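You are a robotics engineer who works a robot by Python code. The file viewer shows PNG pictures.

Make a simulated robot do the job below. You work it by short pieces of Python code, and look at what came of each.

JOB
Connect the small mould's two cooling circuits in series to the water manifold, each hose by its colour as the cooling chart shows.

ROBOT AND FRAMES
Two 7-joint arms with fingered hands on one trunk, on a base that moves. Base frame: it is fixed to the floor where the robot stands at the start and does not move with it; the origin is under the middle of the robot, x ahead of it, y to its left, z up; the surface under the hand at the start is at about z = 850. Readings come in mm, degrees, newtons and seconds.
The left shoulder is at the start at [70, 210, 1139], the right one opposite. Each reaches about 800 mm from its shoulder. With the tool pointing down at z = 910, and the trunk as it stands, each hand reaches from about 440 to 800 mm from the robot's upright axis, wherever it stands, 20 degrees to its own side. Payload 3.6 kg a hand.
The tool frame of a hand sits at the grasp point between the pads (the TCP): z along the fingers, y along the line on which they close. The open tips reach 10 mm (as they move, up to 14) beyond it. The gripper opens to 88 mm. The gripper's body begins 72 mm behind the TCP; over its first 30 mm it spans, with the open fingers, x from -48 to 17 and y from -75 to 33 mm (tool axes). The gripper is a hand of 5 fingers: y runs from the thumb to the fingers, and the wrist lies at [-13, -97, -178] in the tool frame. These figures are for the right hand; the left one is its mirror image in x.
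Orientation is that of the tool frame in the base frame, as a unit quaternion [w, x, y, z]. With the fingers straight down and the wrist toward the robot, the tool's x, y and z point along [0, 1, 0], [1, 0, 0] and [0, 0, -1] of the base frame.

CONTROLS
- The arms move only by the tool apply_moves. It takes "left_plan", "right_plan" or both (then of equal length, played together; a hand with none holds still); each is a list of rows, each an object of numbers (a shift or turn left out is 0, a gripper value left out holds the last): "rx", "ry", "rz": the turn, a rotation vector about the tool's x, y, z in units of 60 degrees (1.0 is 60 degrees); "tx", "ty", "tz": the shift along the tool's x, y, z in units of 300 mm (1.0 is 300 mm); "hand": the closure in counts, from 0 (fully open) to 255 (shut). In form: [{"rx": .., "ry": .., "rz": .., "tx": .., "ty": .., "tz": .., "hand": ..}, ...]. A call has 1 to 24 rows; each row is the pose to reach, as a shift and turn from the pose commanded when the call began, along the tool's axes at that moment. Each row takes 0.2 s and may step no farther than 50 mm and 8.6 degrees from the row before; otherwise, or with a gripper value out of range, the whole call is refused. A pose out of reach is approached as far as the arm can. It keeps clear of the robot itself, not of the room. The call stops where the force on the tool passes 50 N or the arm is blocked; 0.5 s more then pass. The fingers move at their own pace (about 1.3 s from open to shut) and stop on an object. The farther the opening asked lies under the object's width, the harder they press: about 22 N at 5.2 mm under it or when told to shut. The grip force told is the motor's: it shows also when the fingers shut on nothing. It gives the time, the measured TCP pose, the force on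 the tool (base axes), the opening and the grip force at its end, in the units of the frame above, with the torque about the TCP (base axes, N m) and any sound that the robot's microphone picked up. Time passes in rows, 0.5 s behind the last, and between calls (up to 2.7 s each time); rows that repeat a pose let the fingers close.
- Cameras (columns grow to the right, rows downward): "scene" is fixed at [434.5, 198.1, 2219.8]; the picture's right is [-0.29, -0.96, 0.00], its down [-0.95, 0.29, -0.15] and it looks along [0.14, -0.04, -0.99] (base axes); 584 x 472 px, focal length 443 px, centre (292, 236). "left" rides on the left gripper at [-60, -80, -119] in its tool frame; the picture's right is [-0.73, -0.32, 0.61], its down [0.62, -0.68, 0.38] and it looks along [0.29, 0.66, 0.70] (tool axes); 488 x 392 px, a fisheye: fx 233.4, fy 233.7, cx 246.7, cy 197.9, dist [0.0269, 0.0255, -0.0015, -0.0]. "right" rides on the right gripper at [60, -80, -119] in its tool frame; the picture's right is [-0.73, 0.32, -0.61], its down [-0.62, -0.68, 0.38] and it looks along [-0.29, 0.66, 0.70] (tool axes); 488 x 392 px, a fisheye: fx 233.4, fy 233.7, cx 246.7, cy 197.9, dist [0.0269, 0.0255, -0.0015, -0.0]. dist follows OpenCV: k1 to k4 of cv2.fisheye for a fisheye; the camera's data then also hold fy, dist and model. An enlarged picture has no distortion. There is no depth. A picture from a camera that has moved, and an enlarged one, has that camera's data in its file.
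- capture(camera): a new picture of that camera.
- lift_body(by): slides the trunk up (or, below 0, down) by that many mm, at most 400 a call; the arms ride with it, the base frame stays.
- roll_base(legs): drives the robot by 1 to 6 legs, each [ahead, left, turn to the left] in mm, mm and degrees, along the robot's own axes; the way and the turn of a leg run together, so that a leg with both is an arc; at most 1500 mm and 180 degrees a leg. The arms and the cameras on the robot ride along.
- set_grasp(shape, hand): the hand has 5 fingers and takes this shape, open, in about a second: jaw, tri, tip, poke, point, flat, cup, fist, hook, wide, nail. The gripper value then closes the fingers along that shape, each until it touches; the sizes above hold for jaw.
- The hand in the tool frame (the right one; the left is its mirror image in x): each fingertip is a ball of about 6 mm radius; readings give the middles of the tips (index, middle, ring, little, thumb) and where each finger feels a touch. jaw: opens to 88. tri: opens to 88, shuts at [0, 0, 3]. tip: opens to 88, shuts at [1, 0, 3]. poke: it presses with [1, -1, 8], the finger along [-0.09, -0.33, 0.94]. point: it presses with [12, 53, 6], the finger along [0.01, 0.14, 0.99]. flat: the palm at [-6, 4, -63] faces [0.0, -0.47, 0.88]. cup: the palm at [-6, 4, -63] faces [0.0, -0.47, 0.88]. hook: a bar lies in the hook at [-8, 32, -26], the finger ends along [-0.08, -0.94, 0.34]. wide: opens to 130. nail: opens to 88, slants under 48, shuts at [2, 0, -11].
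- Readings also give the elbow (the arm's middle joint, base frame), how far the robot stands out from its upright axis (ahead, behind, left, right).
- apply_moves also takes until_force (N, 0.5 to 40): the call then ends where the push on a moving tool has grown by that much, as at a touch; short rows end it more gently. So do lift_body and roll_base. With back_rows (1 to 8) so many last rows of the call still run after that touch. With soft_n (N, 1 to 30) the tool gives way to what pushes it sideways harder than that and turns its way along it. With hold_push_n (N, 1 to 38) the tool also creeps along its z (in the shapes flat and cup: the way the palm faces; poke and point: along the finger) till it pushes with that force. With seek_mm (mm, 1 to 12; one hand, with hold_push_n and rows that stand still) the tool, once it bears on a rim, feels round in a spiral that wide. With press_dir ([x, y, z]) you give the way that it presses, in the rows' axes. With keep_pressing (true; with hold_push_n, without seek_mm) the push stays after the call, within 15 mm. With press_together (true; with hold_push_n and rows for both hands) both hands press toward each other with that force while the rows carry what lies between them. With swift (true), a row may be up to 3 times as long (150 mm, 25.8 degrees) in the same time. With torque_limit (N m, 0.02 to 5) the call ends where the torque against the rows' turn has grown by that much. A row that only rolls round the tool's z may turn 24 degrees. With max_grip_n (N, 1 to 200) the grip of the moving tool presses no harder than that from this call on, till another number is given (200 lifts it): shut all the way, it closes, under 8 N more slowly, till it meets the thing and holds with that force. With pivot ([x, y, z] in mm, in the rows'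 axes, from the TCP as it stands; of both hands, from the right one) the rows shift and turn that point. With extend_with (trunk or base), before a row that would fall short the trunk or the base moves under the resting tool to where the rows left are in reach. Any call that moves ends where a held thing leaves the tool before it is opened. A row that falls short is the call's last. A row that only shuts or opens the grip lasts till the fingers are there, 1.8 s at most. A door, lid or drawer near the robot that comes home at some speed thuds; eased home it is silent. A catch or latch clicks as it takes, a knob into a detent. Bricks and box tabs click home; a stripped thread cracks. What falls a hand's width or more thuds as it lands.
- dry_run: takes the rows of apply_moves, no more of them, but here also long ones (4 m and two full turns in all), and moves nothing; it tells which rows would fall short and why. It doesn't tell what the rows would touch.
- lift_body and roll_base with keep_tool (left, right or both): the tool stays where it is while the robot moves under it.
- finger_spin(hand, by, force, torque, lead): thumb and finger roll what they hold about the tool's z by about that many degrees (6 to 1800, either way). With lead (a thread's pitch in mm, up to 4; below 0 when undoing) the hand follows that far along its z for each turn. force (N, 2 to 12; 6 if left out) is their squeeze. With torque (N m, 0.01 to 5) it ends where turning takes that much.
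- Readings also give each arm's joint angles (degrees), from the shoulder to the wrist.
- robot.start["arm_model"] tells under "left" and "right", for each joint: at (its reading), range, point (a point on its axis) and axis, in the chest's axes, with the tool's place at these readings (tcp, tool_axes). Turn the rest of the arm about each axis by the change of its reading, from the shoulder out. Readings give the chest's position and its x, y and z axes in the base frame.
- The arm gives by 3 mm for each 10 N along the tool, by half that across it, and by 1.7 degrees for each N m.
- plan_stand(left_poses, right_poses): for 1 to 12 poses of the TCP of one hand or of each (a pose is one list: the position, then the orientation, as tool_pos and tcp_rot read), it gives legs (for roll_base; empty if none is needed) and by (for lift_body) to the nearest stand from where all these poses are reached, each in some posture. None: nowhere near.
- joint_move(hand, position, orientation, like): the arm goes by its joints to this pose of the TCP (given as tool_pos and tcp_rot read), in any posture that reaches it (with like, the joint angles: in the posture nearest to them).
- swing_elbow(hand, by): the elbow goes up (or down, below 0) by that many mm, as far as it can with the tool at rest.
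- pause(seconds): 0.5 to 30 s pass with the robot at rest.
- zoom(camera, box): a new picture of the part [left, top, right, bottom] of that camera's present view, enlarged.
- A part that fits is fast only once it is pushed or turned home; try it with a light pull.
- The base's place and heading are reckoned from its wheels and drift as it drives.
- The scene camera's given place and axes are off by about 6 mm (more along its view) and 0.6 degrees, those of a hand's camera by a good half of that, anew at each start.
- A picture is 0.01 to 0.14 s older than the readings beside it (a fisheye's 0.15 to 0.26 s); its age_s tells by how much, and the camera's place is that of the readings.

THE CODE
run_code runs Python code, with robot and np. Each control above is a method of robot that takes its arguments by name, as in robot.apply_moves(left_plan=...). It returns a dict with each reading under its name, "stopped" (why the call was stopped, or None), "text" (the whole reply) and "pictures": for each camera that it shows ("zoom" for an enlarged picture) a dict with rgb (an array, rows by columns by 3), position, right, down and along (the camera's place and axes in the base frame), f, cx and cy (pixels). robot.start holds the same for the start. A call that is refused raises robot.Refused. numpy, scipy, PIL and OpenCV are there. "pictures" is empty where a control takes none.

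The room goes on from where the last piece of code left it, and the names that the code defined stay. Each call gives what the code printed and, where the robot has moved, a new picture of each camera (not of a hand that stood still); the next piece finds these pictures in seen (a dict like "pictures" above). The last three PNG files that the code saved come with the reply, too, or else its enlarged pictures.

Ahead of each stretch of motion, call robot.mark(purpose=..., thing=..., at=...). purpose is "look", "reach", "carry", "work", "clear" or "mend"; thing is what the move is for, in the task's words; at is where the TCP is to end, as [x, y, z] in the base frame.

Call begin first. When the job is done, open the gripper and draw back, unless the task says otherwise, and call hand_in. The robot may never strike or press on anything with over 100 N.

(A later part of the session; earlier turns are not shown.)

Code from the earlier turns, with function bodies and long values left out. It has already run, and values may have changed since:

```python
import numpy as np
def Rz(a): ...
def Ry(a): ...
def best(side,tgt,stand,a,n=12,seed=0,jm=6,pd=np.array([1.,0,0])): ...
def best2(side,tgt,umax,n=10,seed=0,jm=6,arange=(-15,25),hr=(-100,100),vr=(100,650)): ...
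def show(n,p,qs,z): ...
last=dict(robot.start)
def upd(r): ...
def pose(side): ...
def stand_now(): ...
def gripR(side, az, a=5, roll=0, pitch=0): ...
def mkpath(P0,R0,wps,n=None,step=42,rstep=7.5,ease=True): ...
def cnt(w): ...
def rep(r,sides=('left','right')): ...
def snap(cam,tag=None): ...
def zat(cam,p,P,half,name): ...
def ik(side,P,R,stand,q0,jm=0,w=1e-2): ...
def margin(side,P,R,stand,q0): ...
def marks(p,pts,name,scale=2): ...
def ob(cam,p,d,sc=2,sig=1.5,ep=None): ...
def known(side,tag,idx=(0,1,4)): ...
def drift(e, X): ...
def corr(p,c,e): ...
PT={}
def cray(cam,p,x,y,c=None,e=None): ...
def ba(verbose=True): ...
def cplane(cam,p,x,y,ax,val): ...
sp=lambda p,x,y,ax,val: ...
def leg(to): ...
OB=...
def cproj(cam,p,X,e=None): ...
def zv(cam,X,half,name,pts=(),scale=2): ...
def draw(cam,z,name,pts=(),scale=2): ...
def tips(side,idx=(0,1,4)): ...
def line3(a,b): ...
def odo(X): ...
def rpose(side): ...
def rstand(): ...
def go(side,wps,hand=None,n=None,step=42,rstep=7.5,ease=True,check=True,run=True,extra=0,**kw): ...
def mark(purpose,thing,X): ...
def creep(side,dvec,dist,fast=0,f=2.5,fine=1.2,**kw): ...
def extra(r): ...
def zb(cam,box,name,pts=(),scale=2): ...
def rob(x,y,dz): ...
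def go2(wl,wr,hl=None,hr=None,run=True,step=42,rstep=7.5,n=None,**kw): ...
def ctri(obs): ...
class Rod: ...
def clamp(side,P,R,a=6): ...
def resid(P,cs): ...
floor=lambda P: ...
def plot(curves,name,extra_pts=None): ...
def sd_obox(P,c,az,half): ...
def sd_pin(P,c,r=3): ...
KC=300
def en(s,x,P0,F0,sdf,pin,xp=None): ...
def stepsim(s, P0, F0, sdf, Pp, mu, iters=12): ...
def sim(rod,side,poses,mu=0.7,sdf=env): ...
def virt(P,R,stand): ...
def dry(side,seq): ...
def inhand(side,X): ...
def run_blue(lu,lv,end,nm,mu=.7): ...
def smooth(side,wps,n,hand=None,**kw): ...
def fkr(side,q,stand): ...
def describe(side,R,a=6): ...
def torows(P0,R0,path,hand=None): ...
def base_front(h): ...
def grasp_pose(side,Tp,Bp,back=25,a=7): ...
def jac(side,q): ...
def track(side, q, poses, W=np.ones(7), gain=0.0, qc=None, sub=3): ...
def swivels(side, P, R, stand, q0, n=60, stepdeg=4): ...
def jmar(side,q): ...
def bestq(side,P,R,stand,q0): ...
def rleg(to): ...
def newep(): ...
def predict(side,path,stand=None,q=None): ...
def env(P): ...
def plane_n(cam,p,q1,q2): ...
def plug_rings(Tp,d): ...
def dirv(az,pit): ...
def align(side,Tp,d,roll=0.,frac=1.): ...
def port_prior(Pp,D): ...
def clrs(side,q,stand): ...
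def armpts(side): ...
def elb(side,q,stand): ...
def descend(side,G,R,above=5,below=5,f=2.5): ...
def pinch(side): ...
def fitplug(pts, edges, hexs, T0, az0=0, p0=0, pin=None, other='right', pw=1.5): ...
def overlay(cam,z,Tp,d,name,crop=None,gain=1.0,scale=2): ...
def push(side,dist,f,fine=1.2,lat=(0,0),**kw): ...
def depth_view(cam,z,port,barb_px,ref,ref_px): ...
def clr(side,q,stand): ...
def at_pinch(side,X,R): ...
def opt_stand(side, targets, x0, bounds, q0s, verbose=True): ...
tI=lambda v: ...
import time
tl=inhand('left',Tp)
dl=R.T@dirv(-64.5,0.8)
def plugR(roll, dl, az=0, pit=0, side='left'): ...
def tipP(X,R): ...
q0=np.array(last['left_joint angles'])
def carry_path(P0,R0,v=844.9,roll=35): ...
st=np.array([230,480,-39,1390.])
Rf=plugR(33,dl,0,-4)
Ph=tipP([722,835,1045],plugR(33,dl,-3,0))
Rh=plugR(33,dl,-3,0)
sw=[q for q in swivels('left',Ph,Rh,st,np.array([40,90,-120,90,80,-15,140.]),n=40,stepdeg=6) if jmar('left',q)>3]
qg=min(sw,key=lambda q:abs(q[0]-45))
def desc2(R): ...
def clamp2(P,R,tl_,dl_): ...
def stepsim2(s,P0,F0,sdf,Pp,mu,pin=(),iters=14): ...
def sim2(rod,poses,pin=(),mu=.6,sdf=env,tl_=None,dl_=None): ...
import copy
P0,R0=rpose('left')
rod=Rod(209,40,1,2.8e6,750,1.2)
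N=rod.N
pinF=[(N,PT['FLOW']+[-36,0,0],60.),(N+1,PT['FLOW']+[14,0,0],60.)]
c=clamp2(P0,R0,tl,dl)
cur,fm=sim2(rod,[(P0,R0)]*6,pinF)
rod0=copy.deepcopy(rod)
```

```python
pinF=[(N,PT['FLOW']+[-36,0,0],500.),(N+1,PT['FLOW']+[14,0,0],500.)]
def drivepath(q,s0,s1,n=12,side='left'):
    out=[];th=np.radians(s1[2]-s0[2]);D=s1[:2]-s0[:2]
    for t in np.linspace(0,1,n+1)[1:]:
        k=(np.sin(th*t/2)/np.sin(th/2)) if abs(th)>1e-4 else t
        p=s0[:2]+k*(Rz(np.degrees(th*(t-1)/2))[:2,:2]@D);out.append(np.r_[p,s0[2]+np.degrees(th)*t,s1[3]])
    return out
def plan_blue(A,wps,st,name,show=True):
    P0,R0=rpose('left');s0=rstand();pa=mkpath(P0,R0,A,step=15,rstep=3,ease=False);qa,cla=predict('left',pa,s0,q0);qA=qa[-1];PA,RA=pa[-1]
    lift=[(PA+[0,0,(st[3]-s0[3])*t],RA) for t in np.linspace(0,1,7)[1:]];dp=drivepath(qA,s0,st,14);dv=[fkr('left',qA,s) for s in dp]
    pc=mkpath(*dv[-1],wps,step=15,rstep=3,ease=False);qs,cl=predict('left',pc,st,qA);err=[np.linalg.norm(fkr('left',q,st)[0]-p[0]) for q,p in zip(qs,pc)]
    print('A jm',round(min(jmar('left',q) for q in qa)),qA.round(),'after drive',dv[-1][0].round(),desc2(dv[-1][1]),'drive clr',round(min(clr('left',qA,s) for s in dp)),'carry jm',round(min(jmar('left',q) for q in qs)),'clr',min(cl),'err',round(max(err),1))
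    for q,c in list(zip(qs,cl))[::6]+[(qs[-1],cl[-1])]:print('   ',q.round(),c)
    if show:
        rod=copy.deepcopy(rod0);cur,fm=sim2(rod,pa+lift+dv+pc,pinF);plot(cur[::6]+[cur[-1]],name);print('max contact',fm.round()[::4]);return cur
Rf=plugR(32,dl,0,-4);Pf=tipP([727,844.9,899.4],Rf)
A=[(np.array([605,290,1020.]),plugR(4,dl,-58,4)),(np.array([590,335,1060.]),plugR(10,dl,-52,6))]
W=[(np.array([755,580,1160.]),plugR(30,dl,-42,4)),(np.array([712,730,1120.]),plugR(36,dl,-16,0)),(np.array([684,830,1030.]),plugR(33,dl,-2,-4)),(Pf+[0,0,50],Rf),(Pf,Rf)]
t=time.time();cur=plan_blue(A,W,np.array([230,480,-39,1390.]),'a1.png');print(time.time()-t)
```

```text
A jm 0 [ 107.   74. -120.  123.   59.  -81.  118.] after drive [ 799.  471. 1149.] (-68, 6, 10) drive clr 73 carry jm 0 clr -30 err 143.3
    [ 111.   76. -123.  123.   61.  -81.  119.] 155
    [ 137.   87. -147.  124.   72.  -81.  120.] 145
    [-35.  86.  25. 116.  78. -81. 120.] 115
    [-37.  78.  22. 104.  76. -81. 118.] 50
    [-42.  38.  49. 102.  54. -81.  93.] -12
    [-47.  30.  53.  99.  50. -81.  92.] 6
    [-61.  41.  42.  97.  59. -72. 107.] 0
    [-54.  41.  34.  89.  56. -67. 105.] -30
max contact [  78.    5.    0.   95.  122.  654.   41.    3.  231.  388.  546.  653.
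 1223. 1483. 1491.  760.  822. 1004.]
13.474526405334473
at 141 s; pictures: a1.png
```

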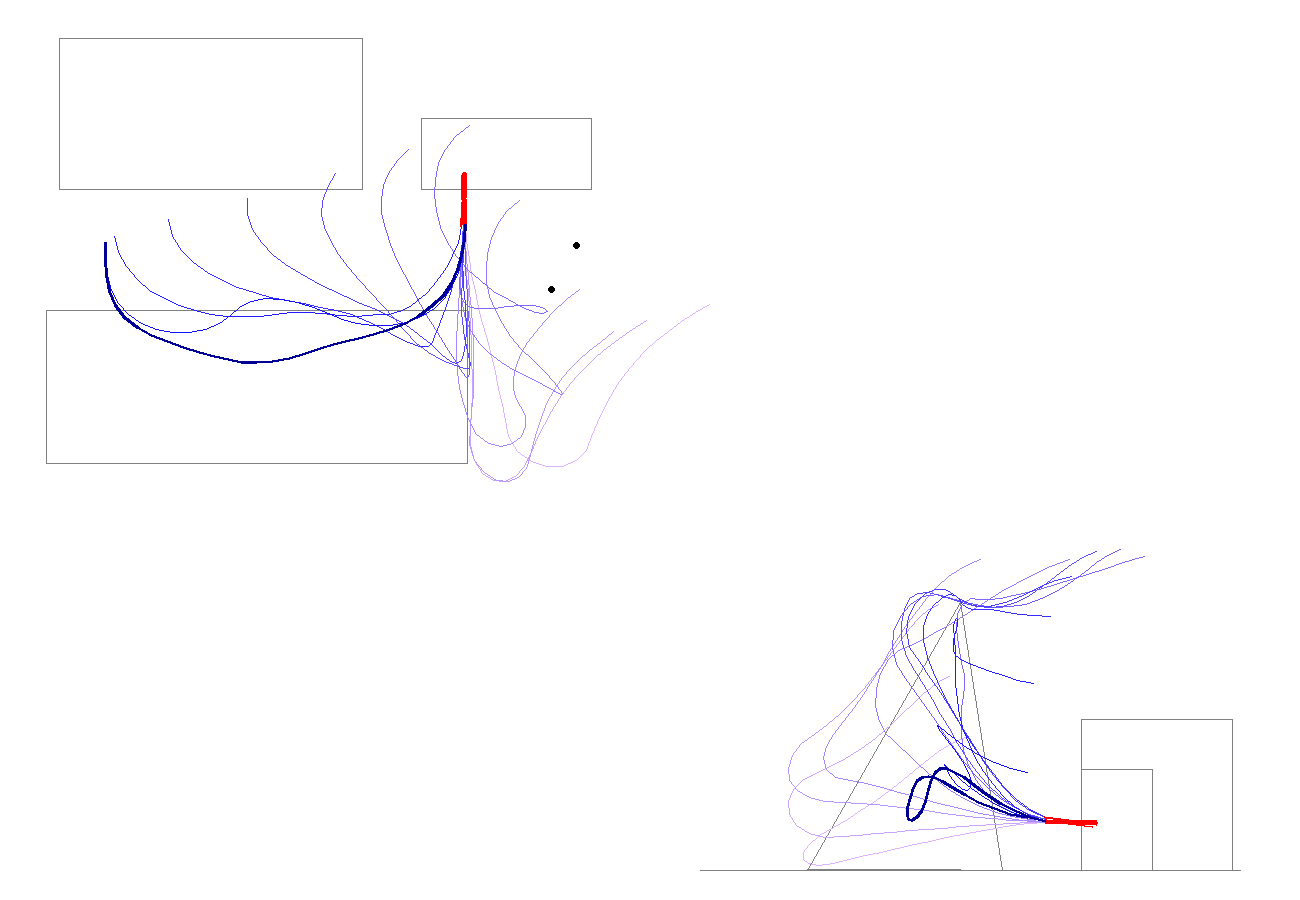

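```python
A=[(np.array([608,275,978.]),plugR(8,dl,-60,2)),(np.array([598,310,985.]),plugR(16,dl,-56,2))]
W=[(np.array([775,560,1058.]),plugR(34,dl,-48,0)),(np.array([735,710,1048.]),plugR(38,dl,-22,-2)),(np.array([688,825,1020.]),plugR(33,dl,-3,-4)),(Pf+[0,0,50],Rf),(Pf,Rf)]
t=time.time();cur=plan_blue(A,W,np.array([230,480,-39,1390.]),'a1.png');print(time.time()-t)
```

```text
A jm 3 [  94.   65. -118.  111.   60.  -72.  115.] after drive [ 800.  444. 1074.] (-72, 2, 16) drive clr 78 carry jm 4 clr -12 err 76.9
    [  94.   67. -118.  111.   62.  -71.  115.] 112
    [  93.   79. -118.  112.   71.  -69.  114.] 66
    [  93.   93. -118.  113.   77.  -68.  113.] 45
    [  92.  108. -118.  113.   79.  -68.  112.] 39
    [  90.  120. -118.  112.   79.  -67.  111.] 30
    [  88.  127. -122.  108.   77.  -63.  114.] 34
    [  97.  121. -143.   97.   73.  -50.  118.] 16
    [-50.  96. -37.  89. 113. -10. 114.] 17
max contact [ 78.  83. 286.  18. 103.   6. 123. 134. 367. 605. 726. 762. 237. 249.
 229. 501. 980.]
12.46960163116455
at 141 s; pictures: a1.png
```

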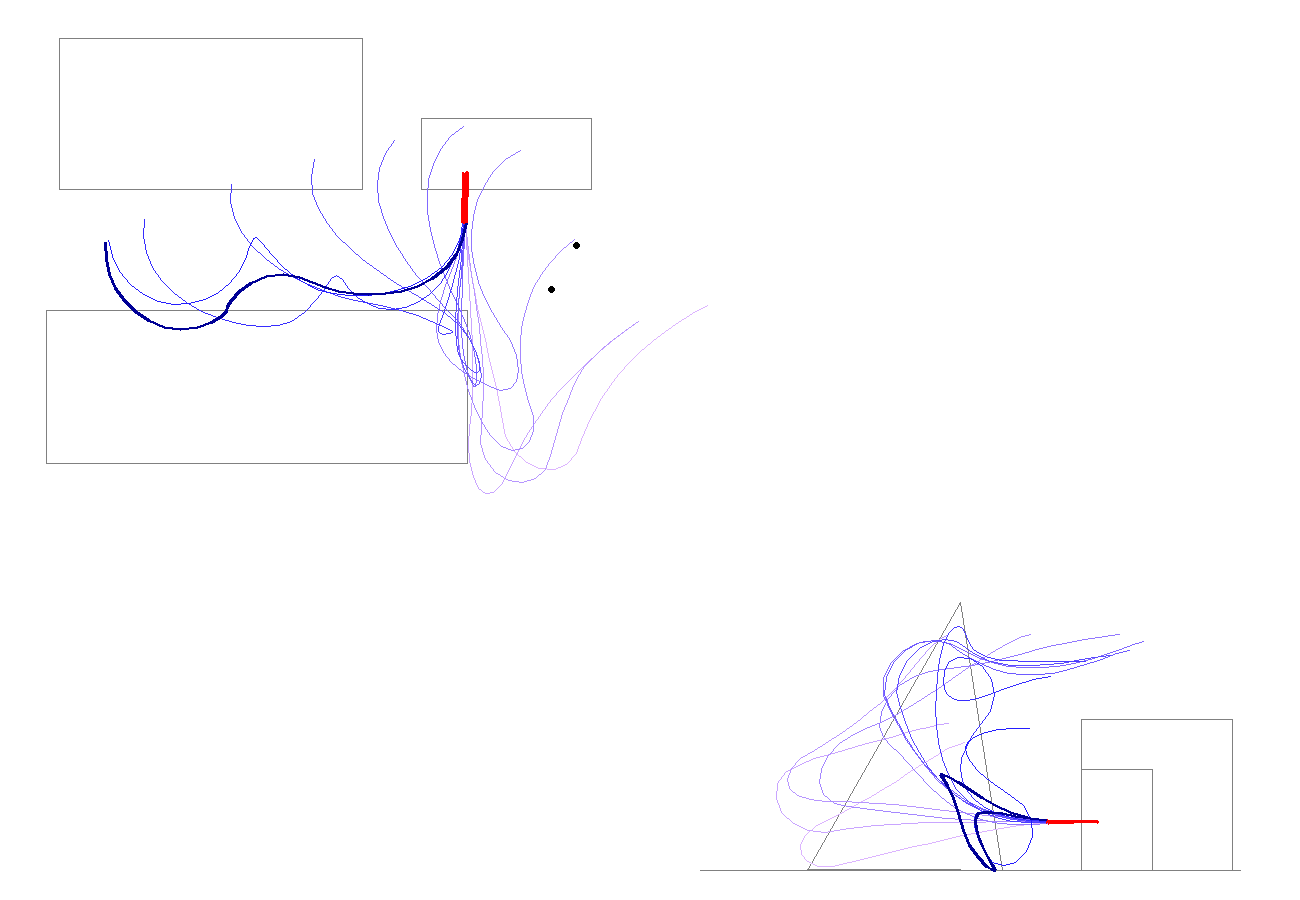

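```python
def quick(A,W,st):
    P0,R0=rpose('left');s0=rstand();pa=mkpath(P0,R0,A,step=30,rstep=6,ease=False);qa,cla=predict('left',pa,s0,q0);qA=qa[-1]
    P1,R1=fkr('left',qA,st);pc=mkpath(P1,R1,W,step=25,rstep=5,ease=False);qs,cl=predict('left',pc,st,qA);err=[np.linalg.norm(fkr('left',q,st)[0]-p[0]) for q,p in zip(qs,pc)]
    print(st,P1.round(),'jm',round(min(jmar('left',q) for q in qs)),'clr',min(cl),cl[-1],'err',round(max(err),1),qs[-1].round())
for roll in(32,38):
  Rf=plugR(roll,dl,0,-4);Pf=tipP([727,844.9,899.4],Rf)
  W=[(np.array([765,570,1058.]),plugR(32,dl,-45,0)),(np.array([735,710,1048.]),plugR(36,dl,-22,-2)),(np.array([688,825,1020.]),plugR(roll,dl,-3,-4)),(Pf+[0,0,50],Rf),(Pf,Rf),(tipP([746.5,844.9,899.4],Rf),plugR(roll,dl,0,0))]
  for st in [(205,565,-36,1390),(225,565,-30,1390),(205,565,-42,1390),(225,565,-36,1390),(235,520,-30,1390),(190,565,-40,1390),(235,565,-25,1390)]:quick(A,W,np.array(st,float))
```

```text
[ 205.  565.  -36. 1390.] [ 776.  559. 1074.] jm 3 clr 8 16 err 0.0 [  79.   87. -144.   95.   72.  -29.  151.]
[ 225.  565.  -30. 1390.] [ 794.  619. 1074.] jm 9 clr 7 16 err 0.0 [  75.   82. -137.   98.   67.  -33.  155.]
[ 205.  565.  -42. 1390.] [ 772.  500. 1074.] jm 3 clr 8 17 err 0.0 [  75.   94. -144.   95.   71.  -25.  151.]
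[ 225.  565.  -36. 1390.] [ 796.  559. 1074.] jm 0 clr 7 16 err 0.0 [  80.   89. -146.   99.   65.  -29.  156.]
[ 235.  520.  -30. 1390.] [ 804.  574. 1074.] jm 2 clr 9 15 err 0.0 [  79.   87. -144.   95.   71.  -29.  146.]
[ 190.  565.  -40. 1390.] [ 759.  519. 1074.] jm 4 clr 9 16 err 0.0 [  76.   90. -143.   92.   77.  -27.  146.]
[ 235.  565.  -25. 1390.] [ 797.  668. 1074.] jm 9 clr 6 13 err 0.0 [  71.   78. -131.   98.   65.  -37.  155.]
[ 205.  565.  -36. 1390.] [ 776.  559. 1074.] jm 5 clr 10 15 err 0.0 [  76.   88. -142.   92.   85.  -23.  137.]
[ 225.  565.  -30. 1390.] [ 794.  619. 1074.] jm 7 clr 9 14 err 0.0 [  76.   83. -140.   95.   77.  -26.  144.]
[ 205.  565.  -42. 1390.] [ 772.  500. 1074.] jm 3 clr 11 18 err 0.0 [  71.   94. -143.   92.   89.  -18.  134.]
[ 225.  565.  -36. 1390.] [ 796.  559. 1074.] jm 3 clr 9 17 err 0.0 [  76.   90. -144.   96.   77.  -22.  144.]
[ 235.  520.  -30. 1390.] [ 804.  574. 1074.] jm 4 clr 9 13 err 0.0 [  76.   87. -143.   92.   86.  -23.  131.]
[ 190.  565.  -40. 1390.] [ 759.  519. 1074.] jm 2 clr 11 15 err 0.0 [  76.   91. -145.   90.   93.  -21.  129.]
[ 235.  565.  -25. 1390.] [ 797.  668. 1074.] jm 9 clr 7 12 err 0.0 [  72.   79. -132.   96.   74.  -30.  145.]
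at 141 s; pictures: none, as the robot has not moved
```

```python
mark('carry','free plug of the blue hose',[700,845,886])
r=smooth('left',A,7,max_grip_n=14)
r=upd(robot.lift_body(by=float(1388-rstand()[3])));rep(r,('left',));print(rpose('left')[0],extra(r))
zr=zv('right',[560,400,940],60,'a2.png',pts=['bar1','bar2','bp1','bp2'])
zs_=zv('scene',[560,400,940],60,'a3.png')
z2=zv('left',rpose('left')[0]+rpose('left')[1]@(tl*.5+[0,0,-5]),55,'a1.png',pts=[rpose('left')[0]+rpose('left')[1]@tl])
```

```text
t 142.8 stopped None stand [  41.7  182.1  -23.1 1299.7]
left P [598.5 304.3 983.2] F [-0.1  0.4 -0.7] w 3.1 g 6.8 q [94.9, 66.0, -118.5, 111.6, 60.4, -71.0, 114.7]
 room [597.2 309.8 983.2] ['left_touch: [[-3.4, 2.4, -12.4], -, -, -, [-2.9, -7.2, -13.3]]', "left joints allow a turn about the tool's z of: [60.0, -70.0]"]
t 144.6 stopped None stand [  41.8  183.5  -23.1 1386.9]
left P [ 599.4  304.5 1070.3] F [ 0.9 -0.  -1.1] w 3.1 g 6.0 q [96.0, 65.8, -119.6, 111.6, 60.8, -70.8, 114.8]
[ 598.1  310.  1070.3] ['left_touch: [[-2.1, 1.3, -11.3], -, -, -, [-1.6, -7.1, -12.9]]']
a2.png bar1 515 656
a2.png bar2 381 581
a2.png bp1 748 677
a2.png bp2 663 628
at 145 s; pictures: scene, right, left, a2.png, a3.png, a1.png
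```

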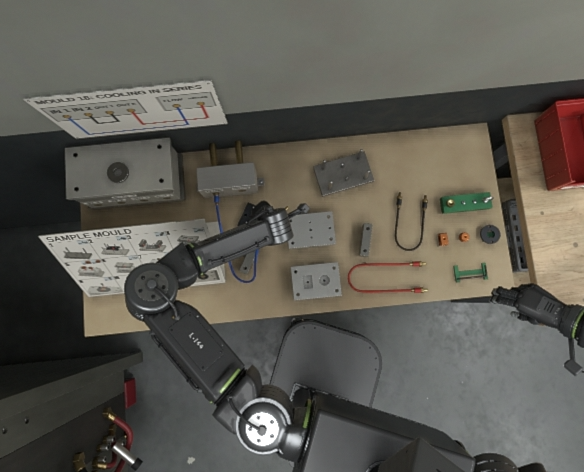

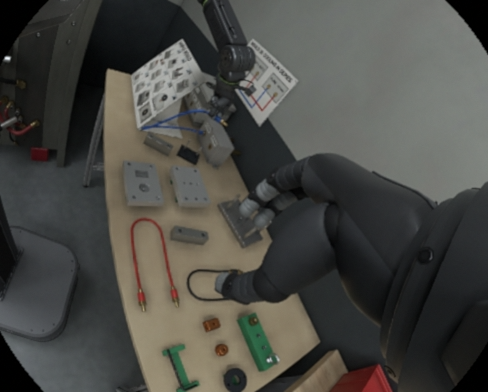

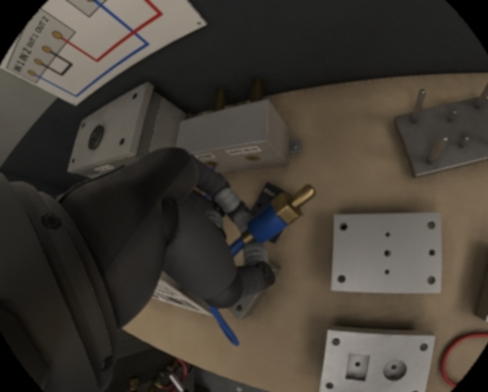

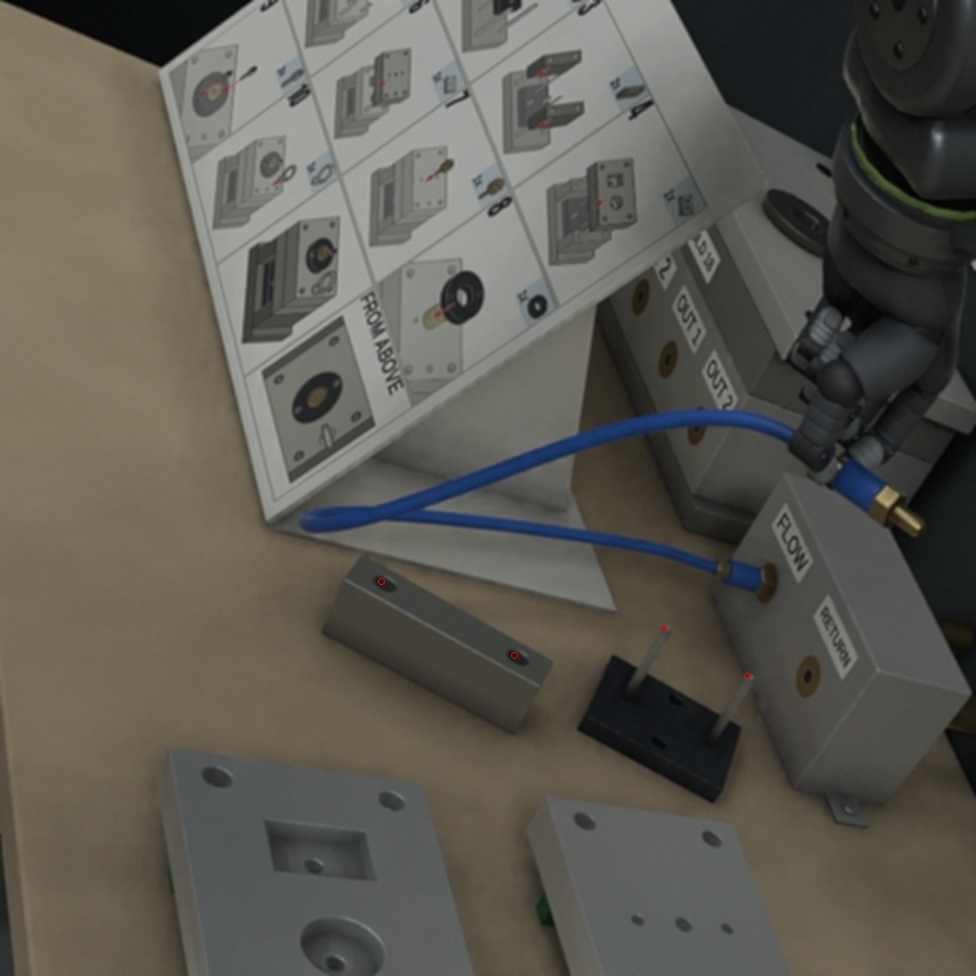

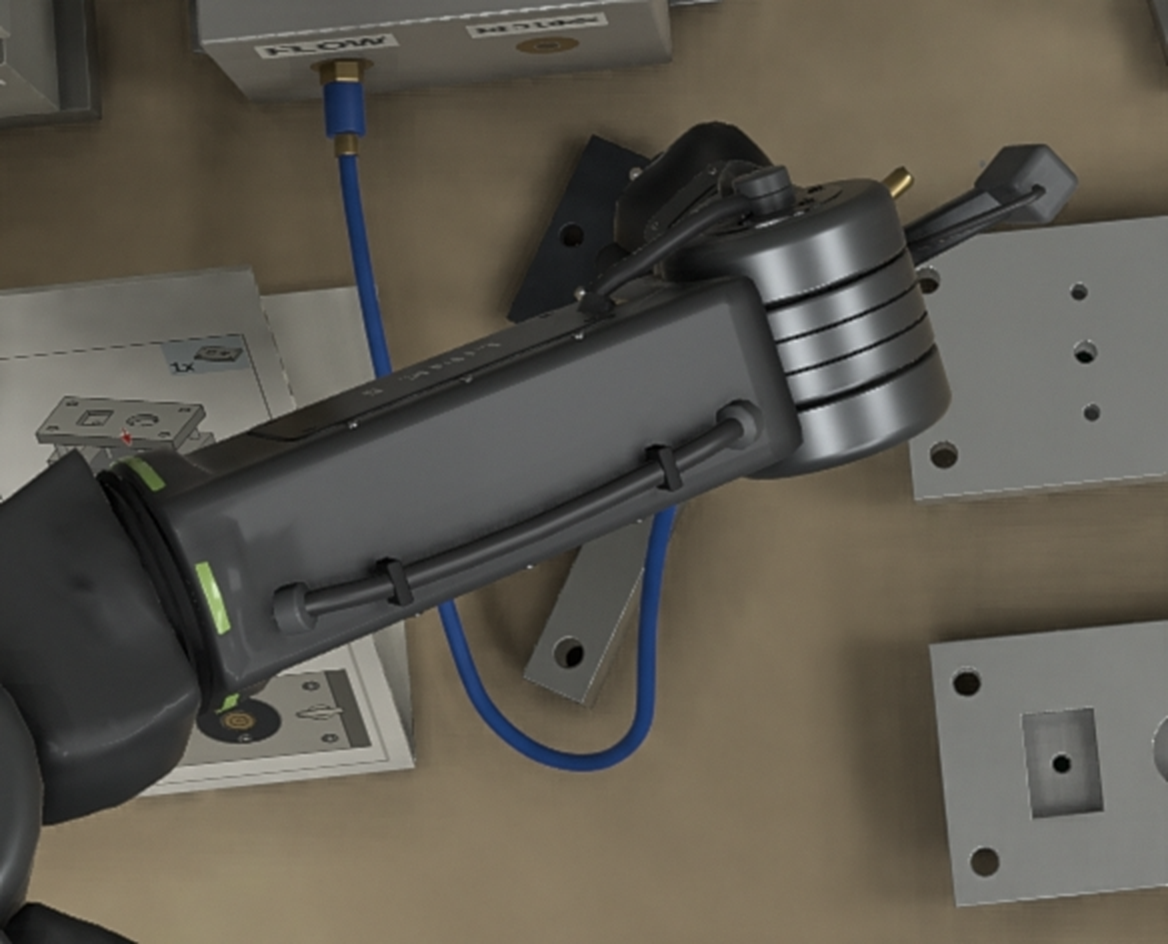

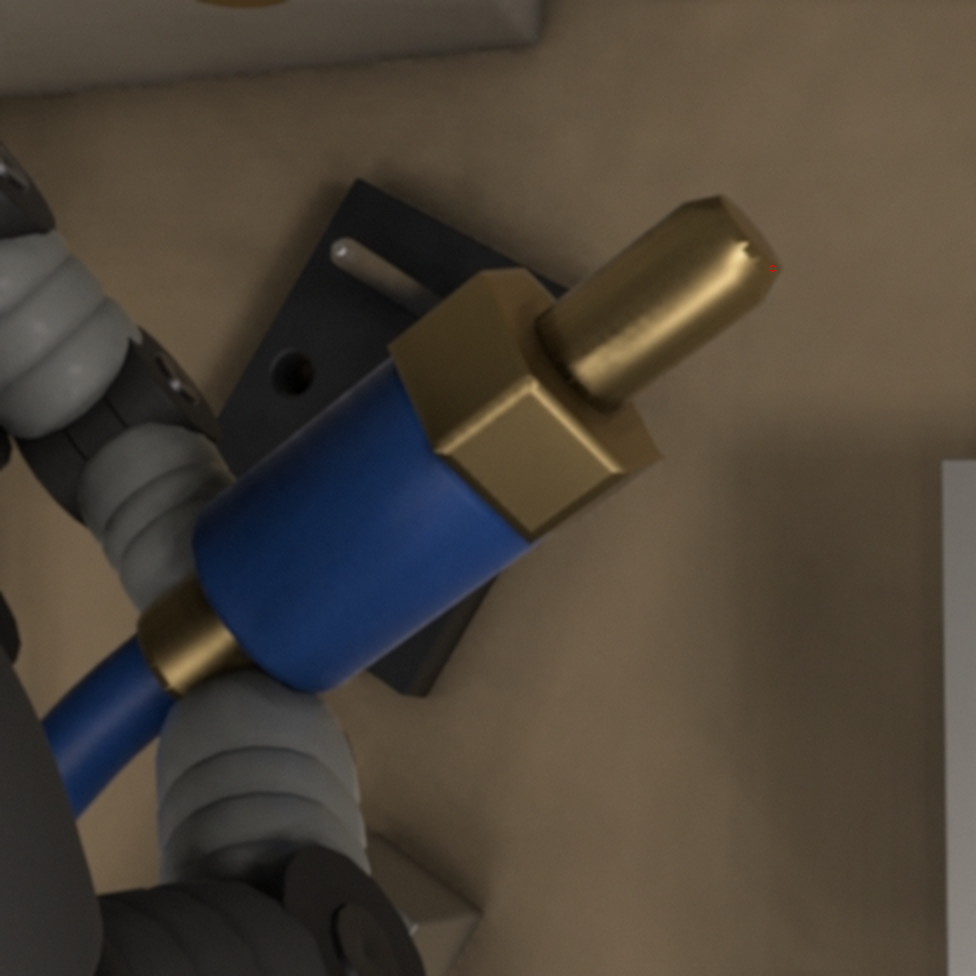

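```python
qA=np.array(last['left_joint angles']);s0=rstand()
for s in drivepath(qA,s0,np.array([222,385,-30,s0[3]]),5):print(s.round(),fkr('left',qA,s)[0].round(),round(clr('left',qA,s)),fkr('right',np.array(last['right_joint angles']),s)[0].round())
lg=rleg((222,385,-30));print(lg)
r=upd(robot.roll_base(legs=[lg]));newep();rep(r,('left',));print(rstand(),rpose('left')[0],extra(r))
zr=zv('right',[660,480,980],60,'a2.png',pts=['bar1','bar2','bp1','bp2','FLOW','RET','OUT2','OUT1','IN2','IN1'])
zs_=zv('scene',[640,470,980],60,'a3.png')
z2=zv('left',rpose('left')[0]+rpose('left')[1]@(tl*.5+[0,0,-5]),55,'a1.png',pts=[rpose('left')[0]+rpose('left')[1]@tl])
```

```text
[  76.  226.  -24. 1387.] [ 636.  340. 1074.] 82 [ 355. -126. 1266.]
[ 111.  267.  -26. 1387.] [ 674.  367. 1074.] 81 [ 381.  -92. 1266.]
[ 147.  307.  -27. 1387.] [ 712.  392. 1074.] 94 [ 408.  -59. 1266.]
[ 184.  347.  -29. 1387.] [ 751.  417. 1074.] 119 [ 436.  -26. 1266.]
[ 222.  385.  -30. 1387.] [ 791.  440. 1074.] 121 [ 464.    6. 1266.]
[72.76516543272669, 260.3216970731246, -7.401954634853158]
t 147.4 stopped None stand [ 225.   382.   -30.4 1386.5]
left P [ 793.8  431.5 1072.9] F [-0.   0.1  0.1] w 3.1 g 6.6 q [96.0, 65.8, -119.5, 111.7, 60.8, -71.0, 114.8]
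[ 223.   384.1  -29.9 1386.5] [ 791.3  438.7 1072.9] ['left_touch: [[-3.5, 1.0, -11.6], -, -, -, [-1.9, -6.4, -13.3]]']
a2.png bar1 318 857
a2.png bar2 122 786
a2.png bp1 629 840
a2.png bp2 515 794
a2.png FLOW 651 697
a2.png RET 707 814
a2.png OUT2 559 499
a2.png OUT1 519 416
a2.png IN2 483 338
a2.png IN1 448 264
at 147 s; pictures: scene, right, left, a2.png, a3.png, a1.png
```

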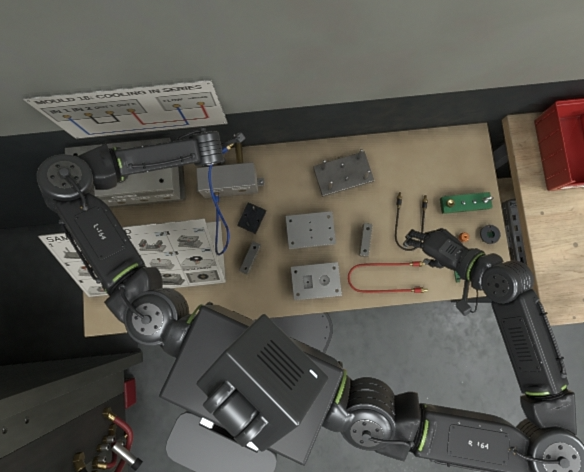

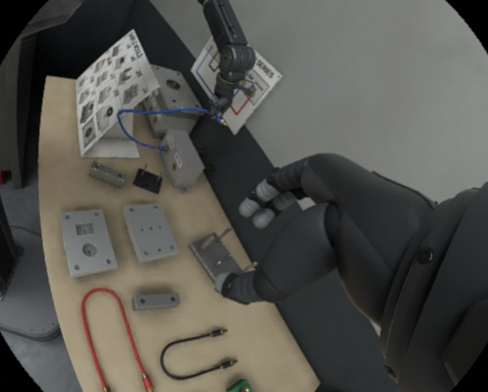

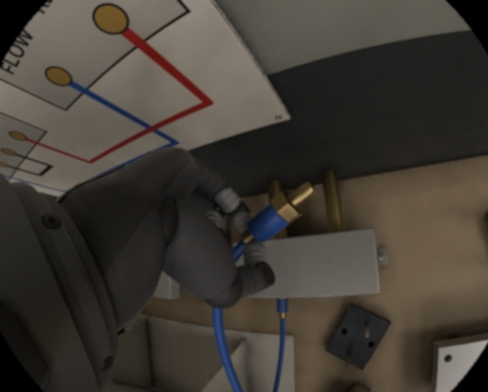

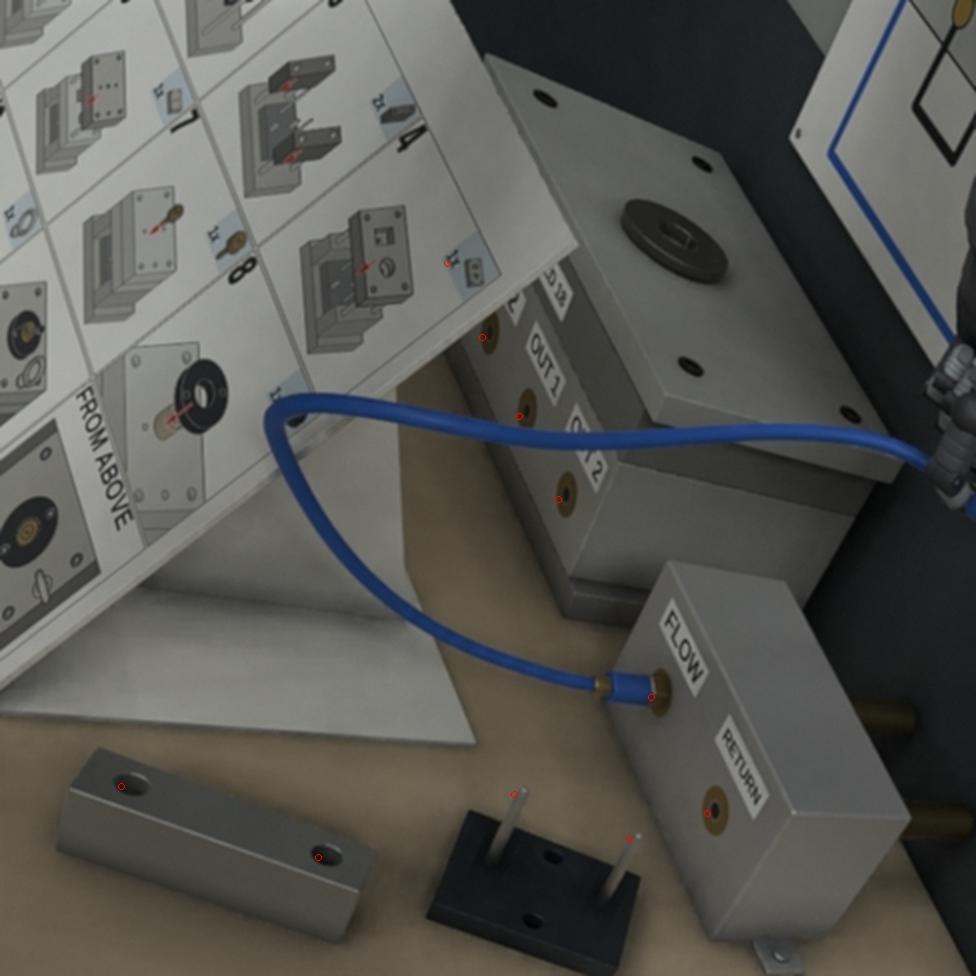

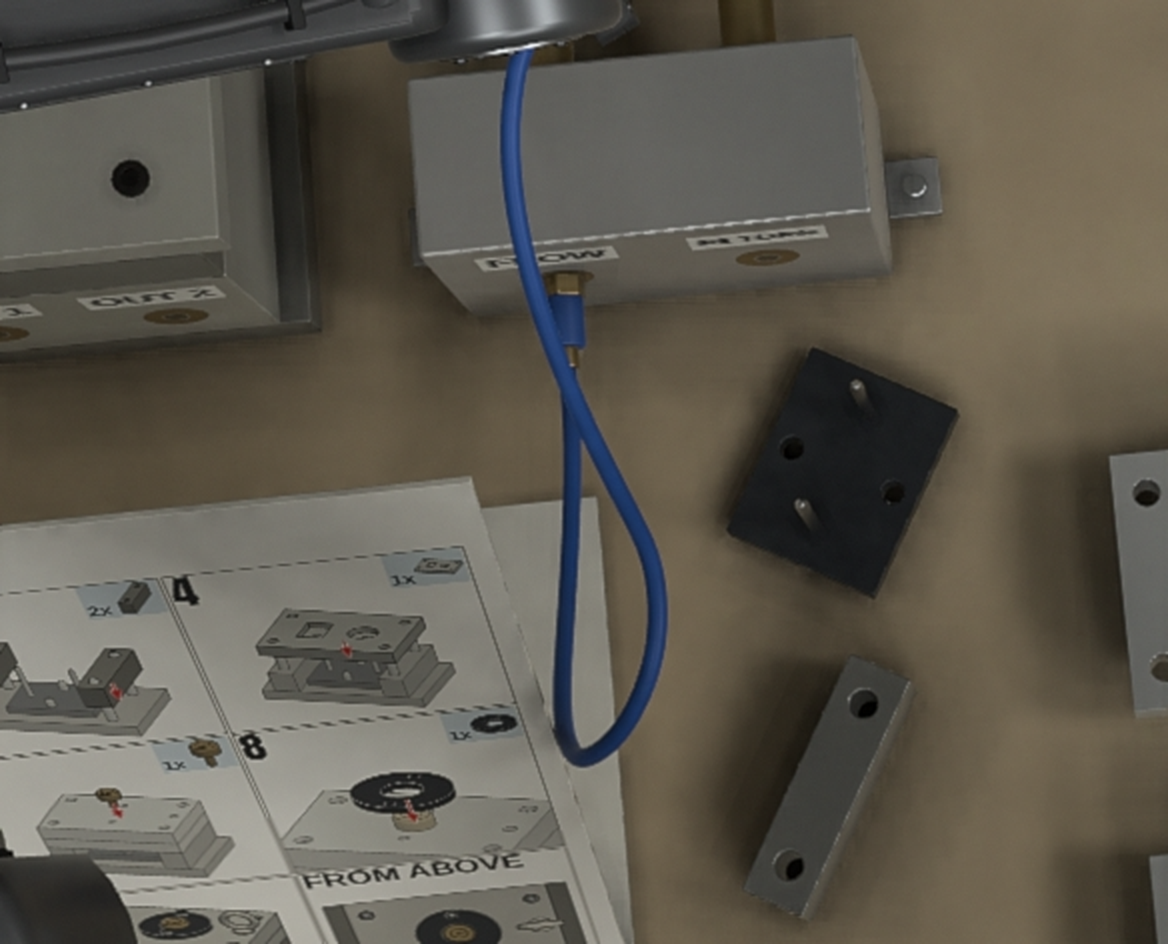

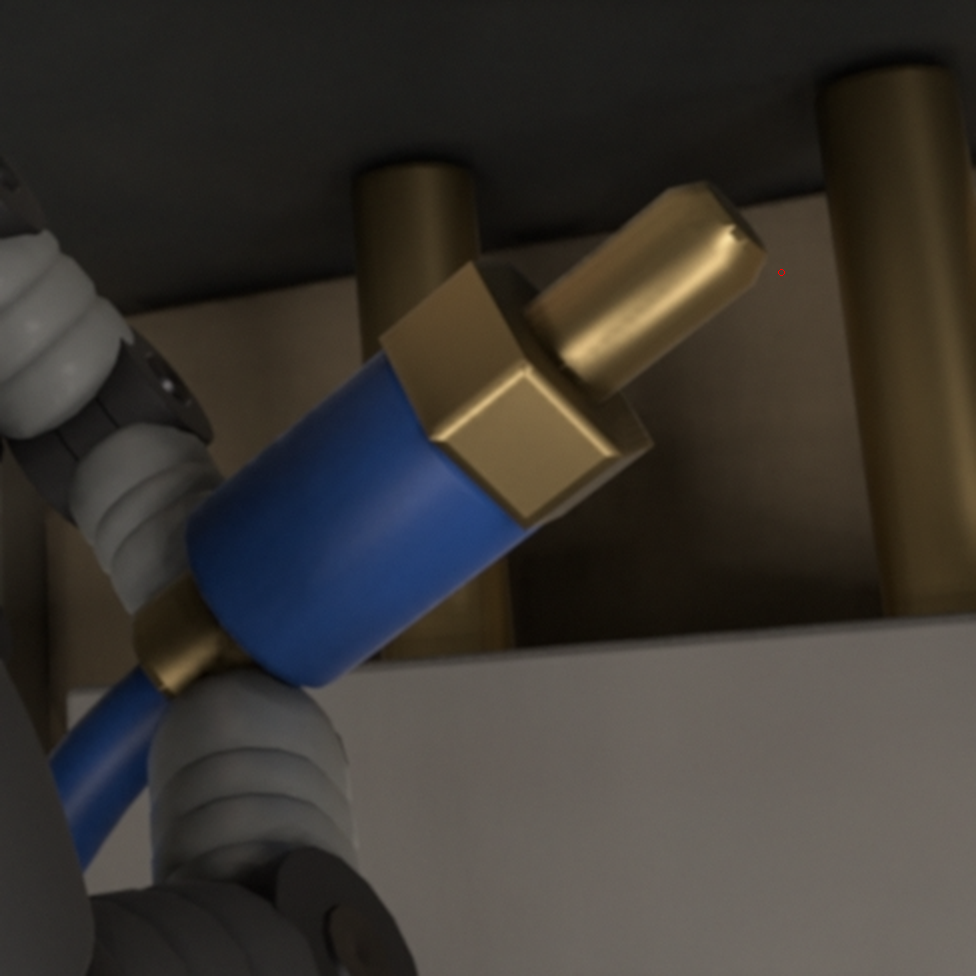

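```python
ob('right',zr,{'bar1':(327,854),'bar2':(131,783),'bp1':(638,835),'bp2':(524,790),'RET':(715,810),'OUT2':(566,495),'OUT1':(526,411),'IN2':(489,333)})
ba();print(rstand(),rpose('left')[0])
OB['wall']=lambda X:888-X[:,0]
qA=np.array(last['left_joint angles']);s0=rstand();print(clrs('left',qA,s0))
rod=copy.deepcopy(rod0);Pl,Rl=rpose('left')
Pa=np.array([619.9,230.6,960.]);pa=mkpath(Pa,gripR('left',-62,3,-1),A+[(np.array([598,310,1072.]),A[1][1]),(Pl,Rl)],step=15,rstep=3,ease=False)
cur,fm=sim2(rod,pa,pinF);rod1=copy.deepcopy(rod)
z_=zv('right',[660,480,980],60,'a2.png',pts=list(cur[-1]))
st=np.array([220,560,-30,s0[3]]);dv=[fkr('left',qA,s) for s in drivepath(qA,s0,st,14)]
W=[(np.array([745,720,1048.]),plugR(32,dl,-26,-2)),(np.array([690,825,1020.]),plugR(33,dl,-3,-4)),(Pf+[0,0,50],Rf),(Pf,Rf)]
pc=mkpath(*dv[-1],W,step=15,rstep=3,ease=False)
for mu in(.4,1.):
    rod=copy.deepcopy(rod1);cur,fm=sim2(rod,dv+pc,pinF,mu=mu);plot(cur[::4]+[cur[-1]],'a1.png');print(fm.round(),[int(c[c[:,0]<625][:,2].max()) for c in cur[:24:2]])
```

```text
{'scene': [-1.35, 0.56, 3.83, -0.3, -0.34, 0.02], 'left': [-2.52, 0.82, 5.08, 0.12, -0.04, -0.11], 'right': [0.31, -3.2, -1.95, 0.4, -0.16, 0.2]} {0: [0.0, 0.0, 0.0], 1: [-1.21, 0.91, -0.17], 2: [-2.07, 4.73, 0.5], 3: [-6.63, 2.15, 0.43]}
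rms 0.8471839025363511 bad [('left', 'aT', 3.1)]
[ 218.6  382.1  -30.  1386.5] [ 786.9  435.9 1072.9]
{'card': (143, 24), 'mould': (123, 18), 'manif': (122, 3), 'wall': (44, 9)}
[   3.   34.  121.  811. 1155. 1328. 1414. 1457. 1477. 1489. 1494. 1497.
 1499. 1499. 1500. 1500. 1500. 1500. 1500. 1500. 1500. 1500. 1500. 1500.
 1500. 1500. 1500. 1500. 1500. 1500. 1500. 1500. 1500. 1500. 1448. 1135.
  567.  284.  142.  163.  196.  300.  406.  581.  825.  924. 1004.] [1076, 1084, 1090, 1092, 1090, 1091, 1098, 1098, 1101, 1103, 1104, 1107]
[  3. 355. 500. 581. 553. 533. 489. 379. 197. 234. 160. 342. 229. 550.
 700. 700. 620. 569. 526. 550. 411. 210. 105. 149. 155.  88.  74. 105.
  77.  91.  86. 112. 192. 223. 112. 462. 467. 243. 168. 223. 229. 201.
 231. 448. 722. 895. 867.] [1078, 1091, 1088, 1089, 1090, 1090, 1087, 1088, 1090, 1091, 1091, 1091]
at 147 s; pictures: a2.png, a1.png
```

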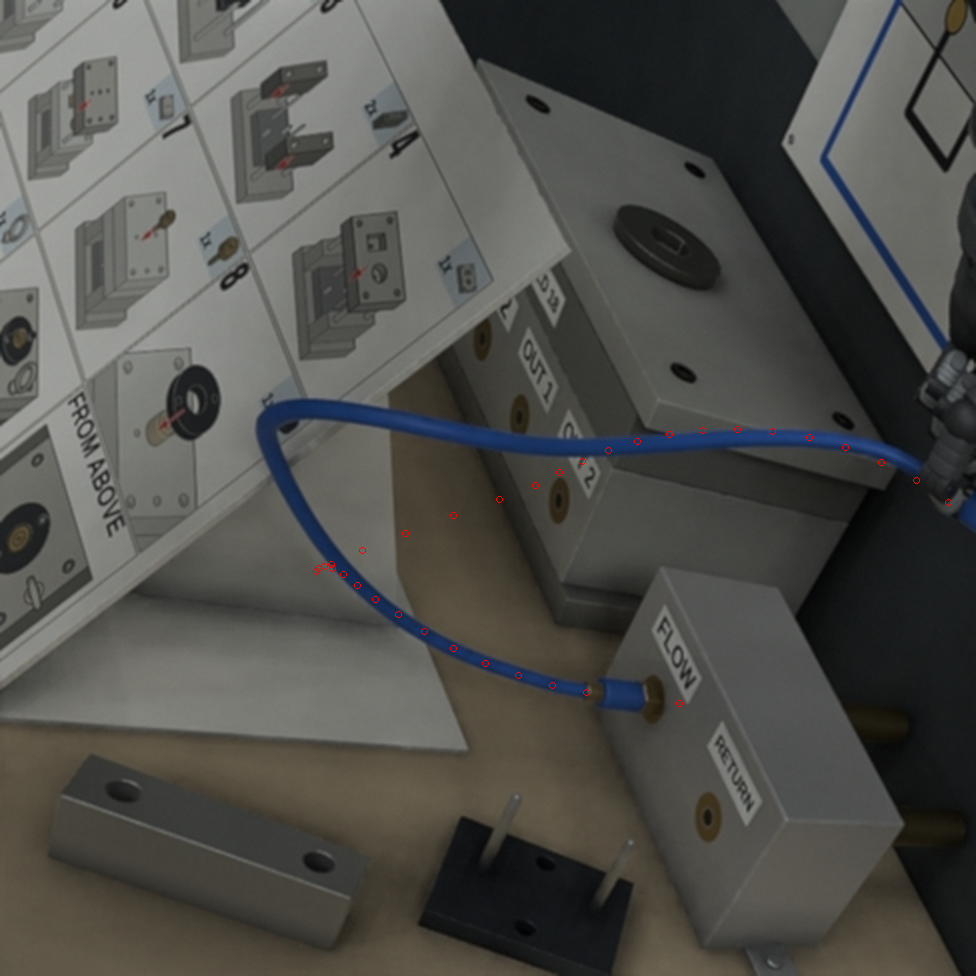

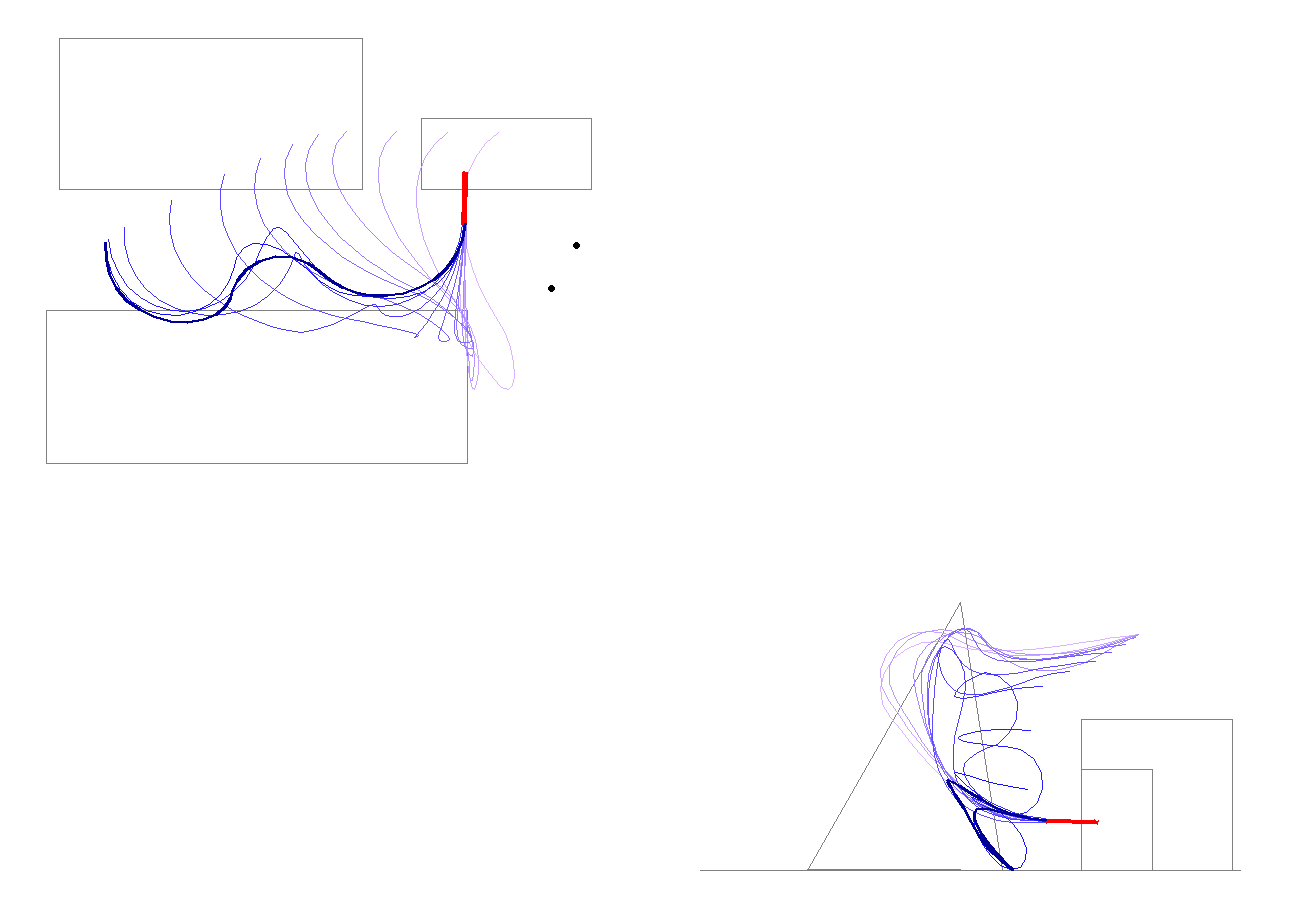

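```python
print(ctri([('scene',zs_,582,762),('right',zr,271,430)]))
def trace_match(camA,pA,ptsA,camB,pB,polyB):
    out=[]
    poly=np.array(polyB,float);dense=np.vstack([np.linspace(poly[i],poly[i+1],12) for i in range(len(poly)-1)])
    for x,y in ptsA:
        c=[ctri([(camA,pA,x,y),(camB,pB,*b)]) for b in dense];X,e=min(c,key=lambda t:t[1].sum());out.append((X.round(),e.round(1)))
    return out
up=[(271,425),(285,405),(315,402),(400,414),(500,433),(600,440),(700,436),(800,431),(880,441)]
for o in trace_match('scene',zs_,[(620,742),(652,660),(650,560),(600,450),(545,310),(512,180)],'right',zr,up):print(o)
lo=[(271,430),(300,490),(350,560),(430,625),(520,668),(595,684)]
for o in trace_match('scene',zs_,[(563,720),(565,640),(570,540),(572,440)],'right',zr,lo):print(o)
rod1.x=rod1.x*1
for dz,pit in((-30,4),(-30,12),(-10,15)):
  for mu in(.3,.8):
    rod=copy.deepcopy(rod1);R2=Rz(-63)@Ry(-pit)@Rz(63)@Rl;P2=Pl+[0,10,dz];pa=mkpath(Pl,Rl,[(P2,R2)],n=4)
    dv=[(P2+[0,y,0],R2) for y in np.linspace(8,176,22)];pc=mkpath(*dv[-1],W,step=15,rstep=3,ease=False)[:12]
    cur,fm=sim2(rod,pa+dv+pc,pinF,mu=mu);print(dz,pit,mu,fm.round()[::3],[int(c[c[:,0]<625][:,2].max()) for c in cur[::4]])
```

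```text
(array([ 529.9,  472.6, 1017.1]), array([0.1, 0.1]))
(array([ 532.,  455., 1043.]), array([0.1, 0.1]))
(array([ 557.,  440., 1058.]), array([0.4, 0.4]))
(array([ 590.,  437., 1062.]), array([0.2, 0.2]))
(array([ 630.,  451., 1059.]), array([0.6, 0.6]))
(array([ 679.,  466., 1063.]), array([0.4, 0.4]))
(array([ 723.,  471., 1075.]), array([0.9, 0.9]))
(array([549., 483., 985.]), array([0.4, 0.4]))
(array([584., 487., 945.]), array([0.4, 0.4]))
(array([626., 486., 919.]), array([0., 0.]))
(array([667., 485., 905.]), array([0.5, 0.5]))
-30 4 0.3 [  3.  37.  72. 150. 192. 217. 345. 797. 303. 287. 388. 397. 430.] [1056, 1046, 1059, 1057, 1061, 1062, 1063, 1063, 1064, 1060]
-30 4 0.8 [   3.   48.  179.  107.  242.  439.  576.  740. 1360. 1418.  890.  228.
  189.] [1056, 1043, 1057, 1059, 1061, 1058, 1062, 1073, 1076, 1073]
-30 12 0.3 [  3. 111. 397. 710. 420. 541. 478. 645. 296. 290. 336. 431. 365.] [1052, 1035, 1042, 1036, 1039, 1046, 1049, 1048, 1050, 1054]
-30 12 0.8 [   3.   26.   61.  146.  197.  448.  834. 1194. 1353. 1482. 1469.  522.
  293.] [1056, 1047, 1058, 1053, 1055, 1053, 1053, 1062, 1065, 1076]
-10 15 0.3 [  3.   0.  63. 111. 293. 440. 240. 522. 625. 270. 315. 435. 373.] [1054, 1050, 1059, 1056, 1060, 1059, 1063, 1064, 1064, 1065]
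-10 15 0.8 [   3.    0.   71.  338.  626.  622.  863. 1360. 1423. 1490.  986.  478.
  258.] [1054, 1050, 1065, 1066, 1063, 1061, 1063, 1064, 1072, 1078]
at 147 s; pictures: none, as the robot has not moved
```

```python
lg=rleg((220,560,-30));print(lg)
r=upd(robot.roll_base(legs=[lg],until_force=4));newep();rep(r,('left',));print(rstand(),rpose('left')[0],extra(r))
zr=zv('right',[660,600,980],65,'a2.png',pts=['bar1','bar2','bp1','bp2','FLOW','RET','OUT2','OUT1','IN2','IN1'])
zs_=zv('scene',[660,640,980],70,'a3.png',pts=['OUT2','OUT1','IN2','IN1'])
z2=zv('left',rpose('left')[0]+rpose('left')[1]@(tl*.5+[0,0,-5]),55,'a1.png',pts=[rpose('left')[0]+rpose('left')[1]@tl])
```

```text
[-87.68032086951067, 154.80961474037775, -0.01817138886917391]
t 151.8 stopped None stand [ 226.1  558.9  -30.4 1386.2]
left P [ 795.9  609.3 1072.4] F [ 0.8  0.3 -0.1] w 3.1 g 5.9 q [96.0, 65.8, -119.5, 111.7, 60.8, -71.0, 114.9]
[ 218.3  559.   -29.9 1386.2] [ 787.7  613.6 1072.4] ['left_touch: [[-3.6, 2.3, -12.8], -, -, -, [-2.6, -7.2, -12.9]]']
a2.png FLOW 724 859
a2.png OUT2 619 633
a2.png OUT1 574 540
a2.png IN2 533 452
a2.png IN1 493 369
a3.png OUT2 638 345
a3.png OUT1 483 360
a3.png IN2 329 376
a3.png IN1 173 391
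at 152 s; pictures: scene, right, left, a2.png, a3.png, a1.png
```

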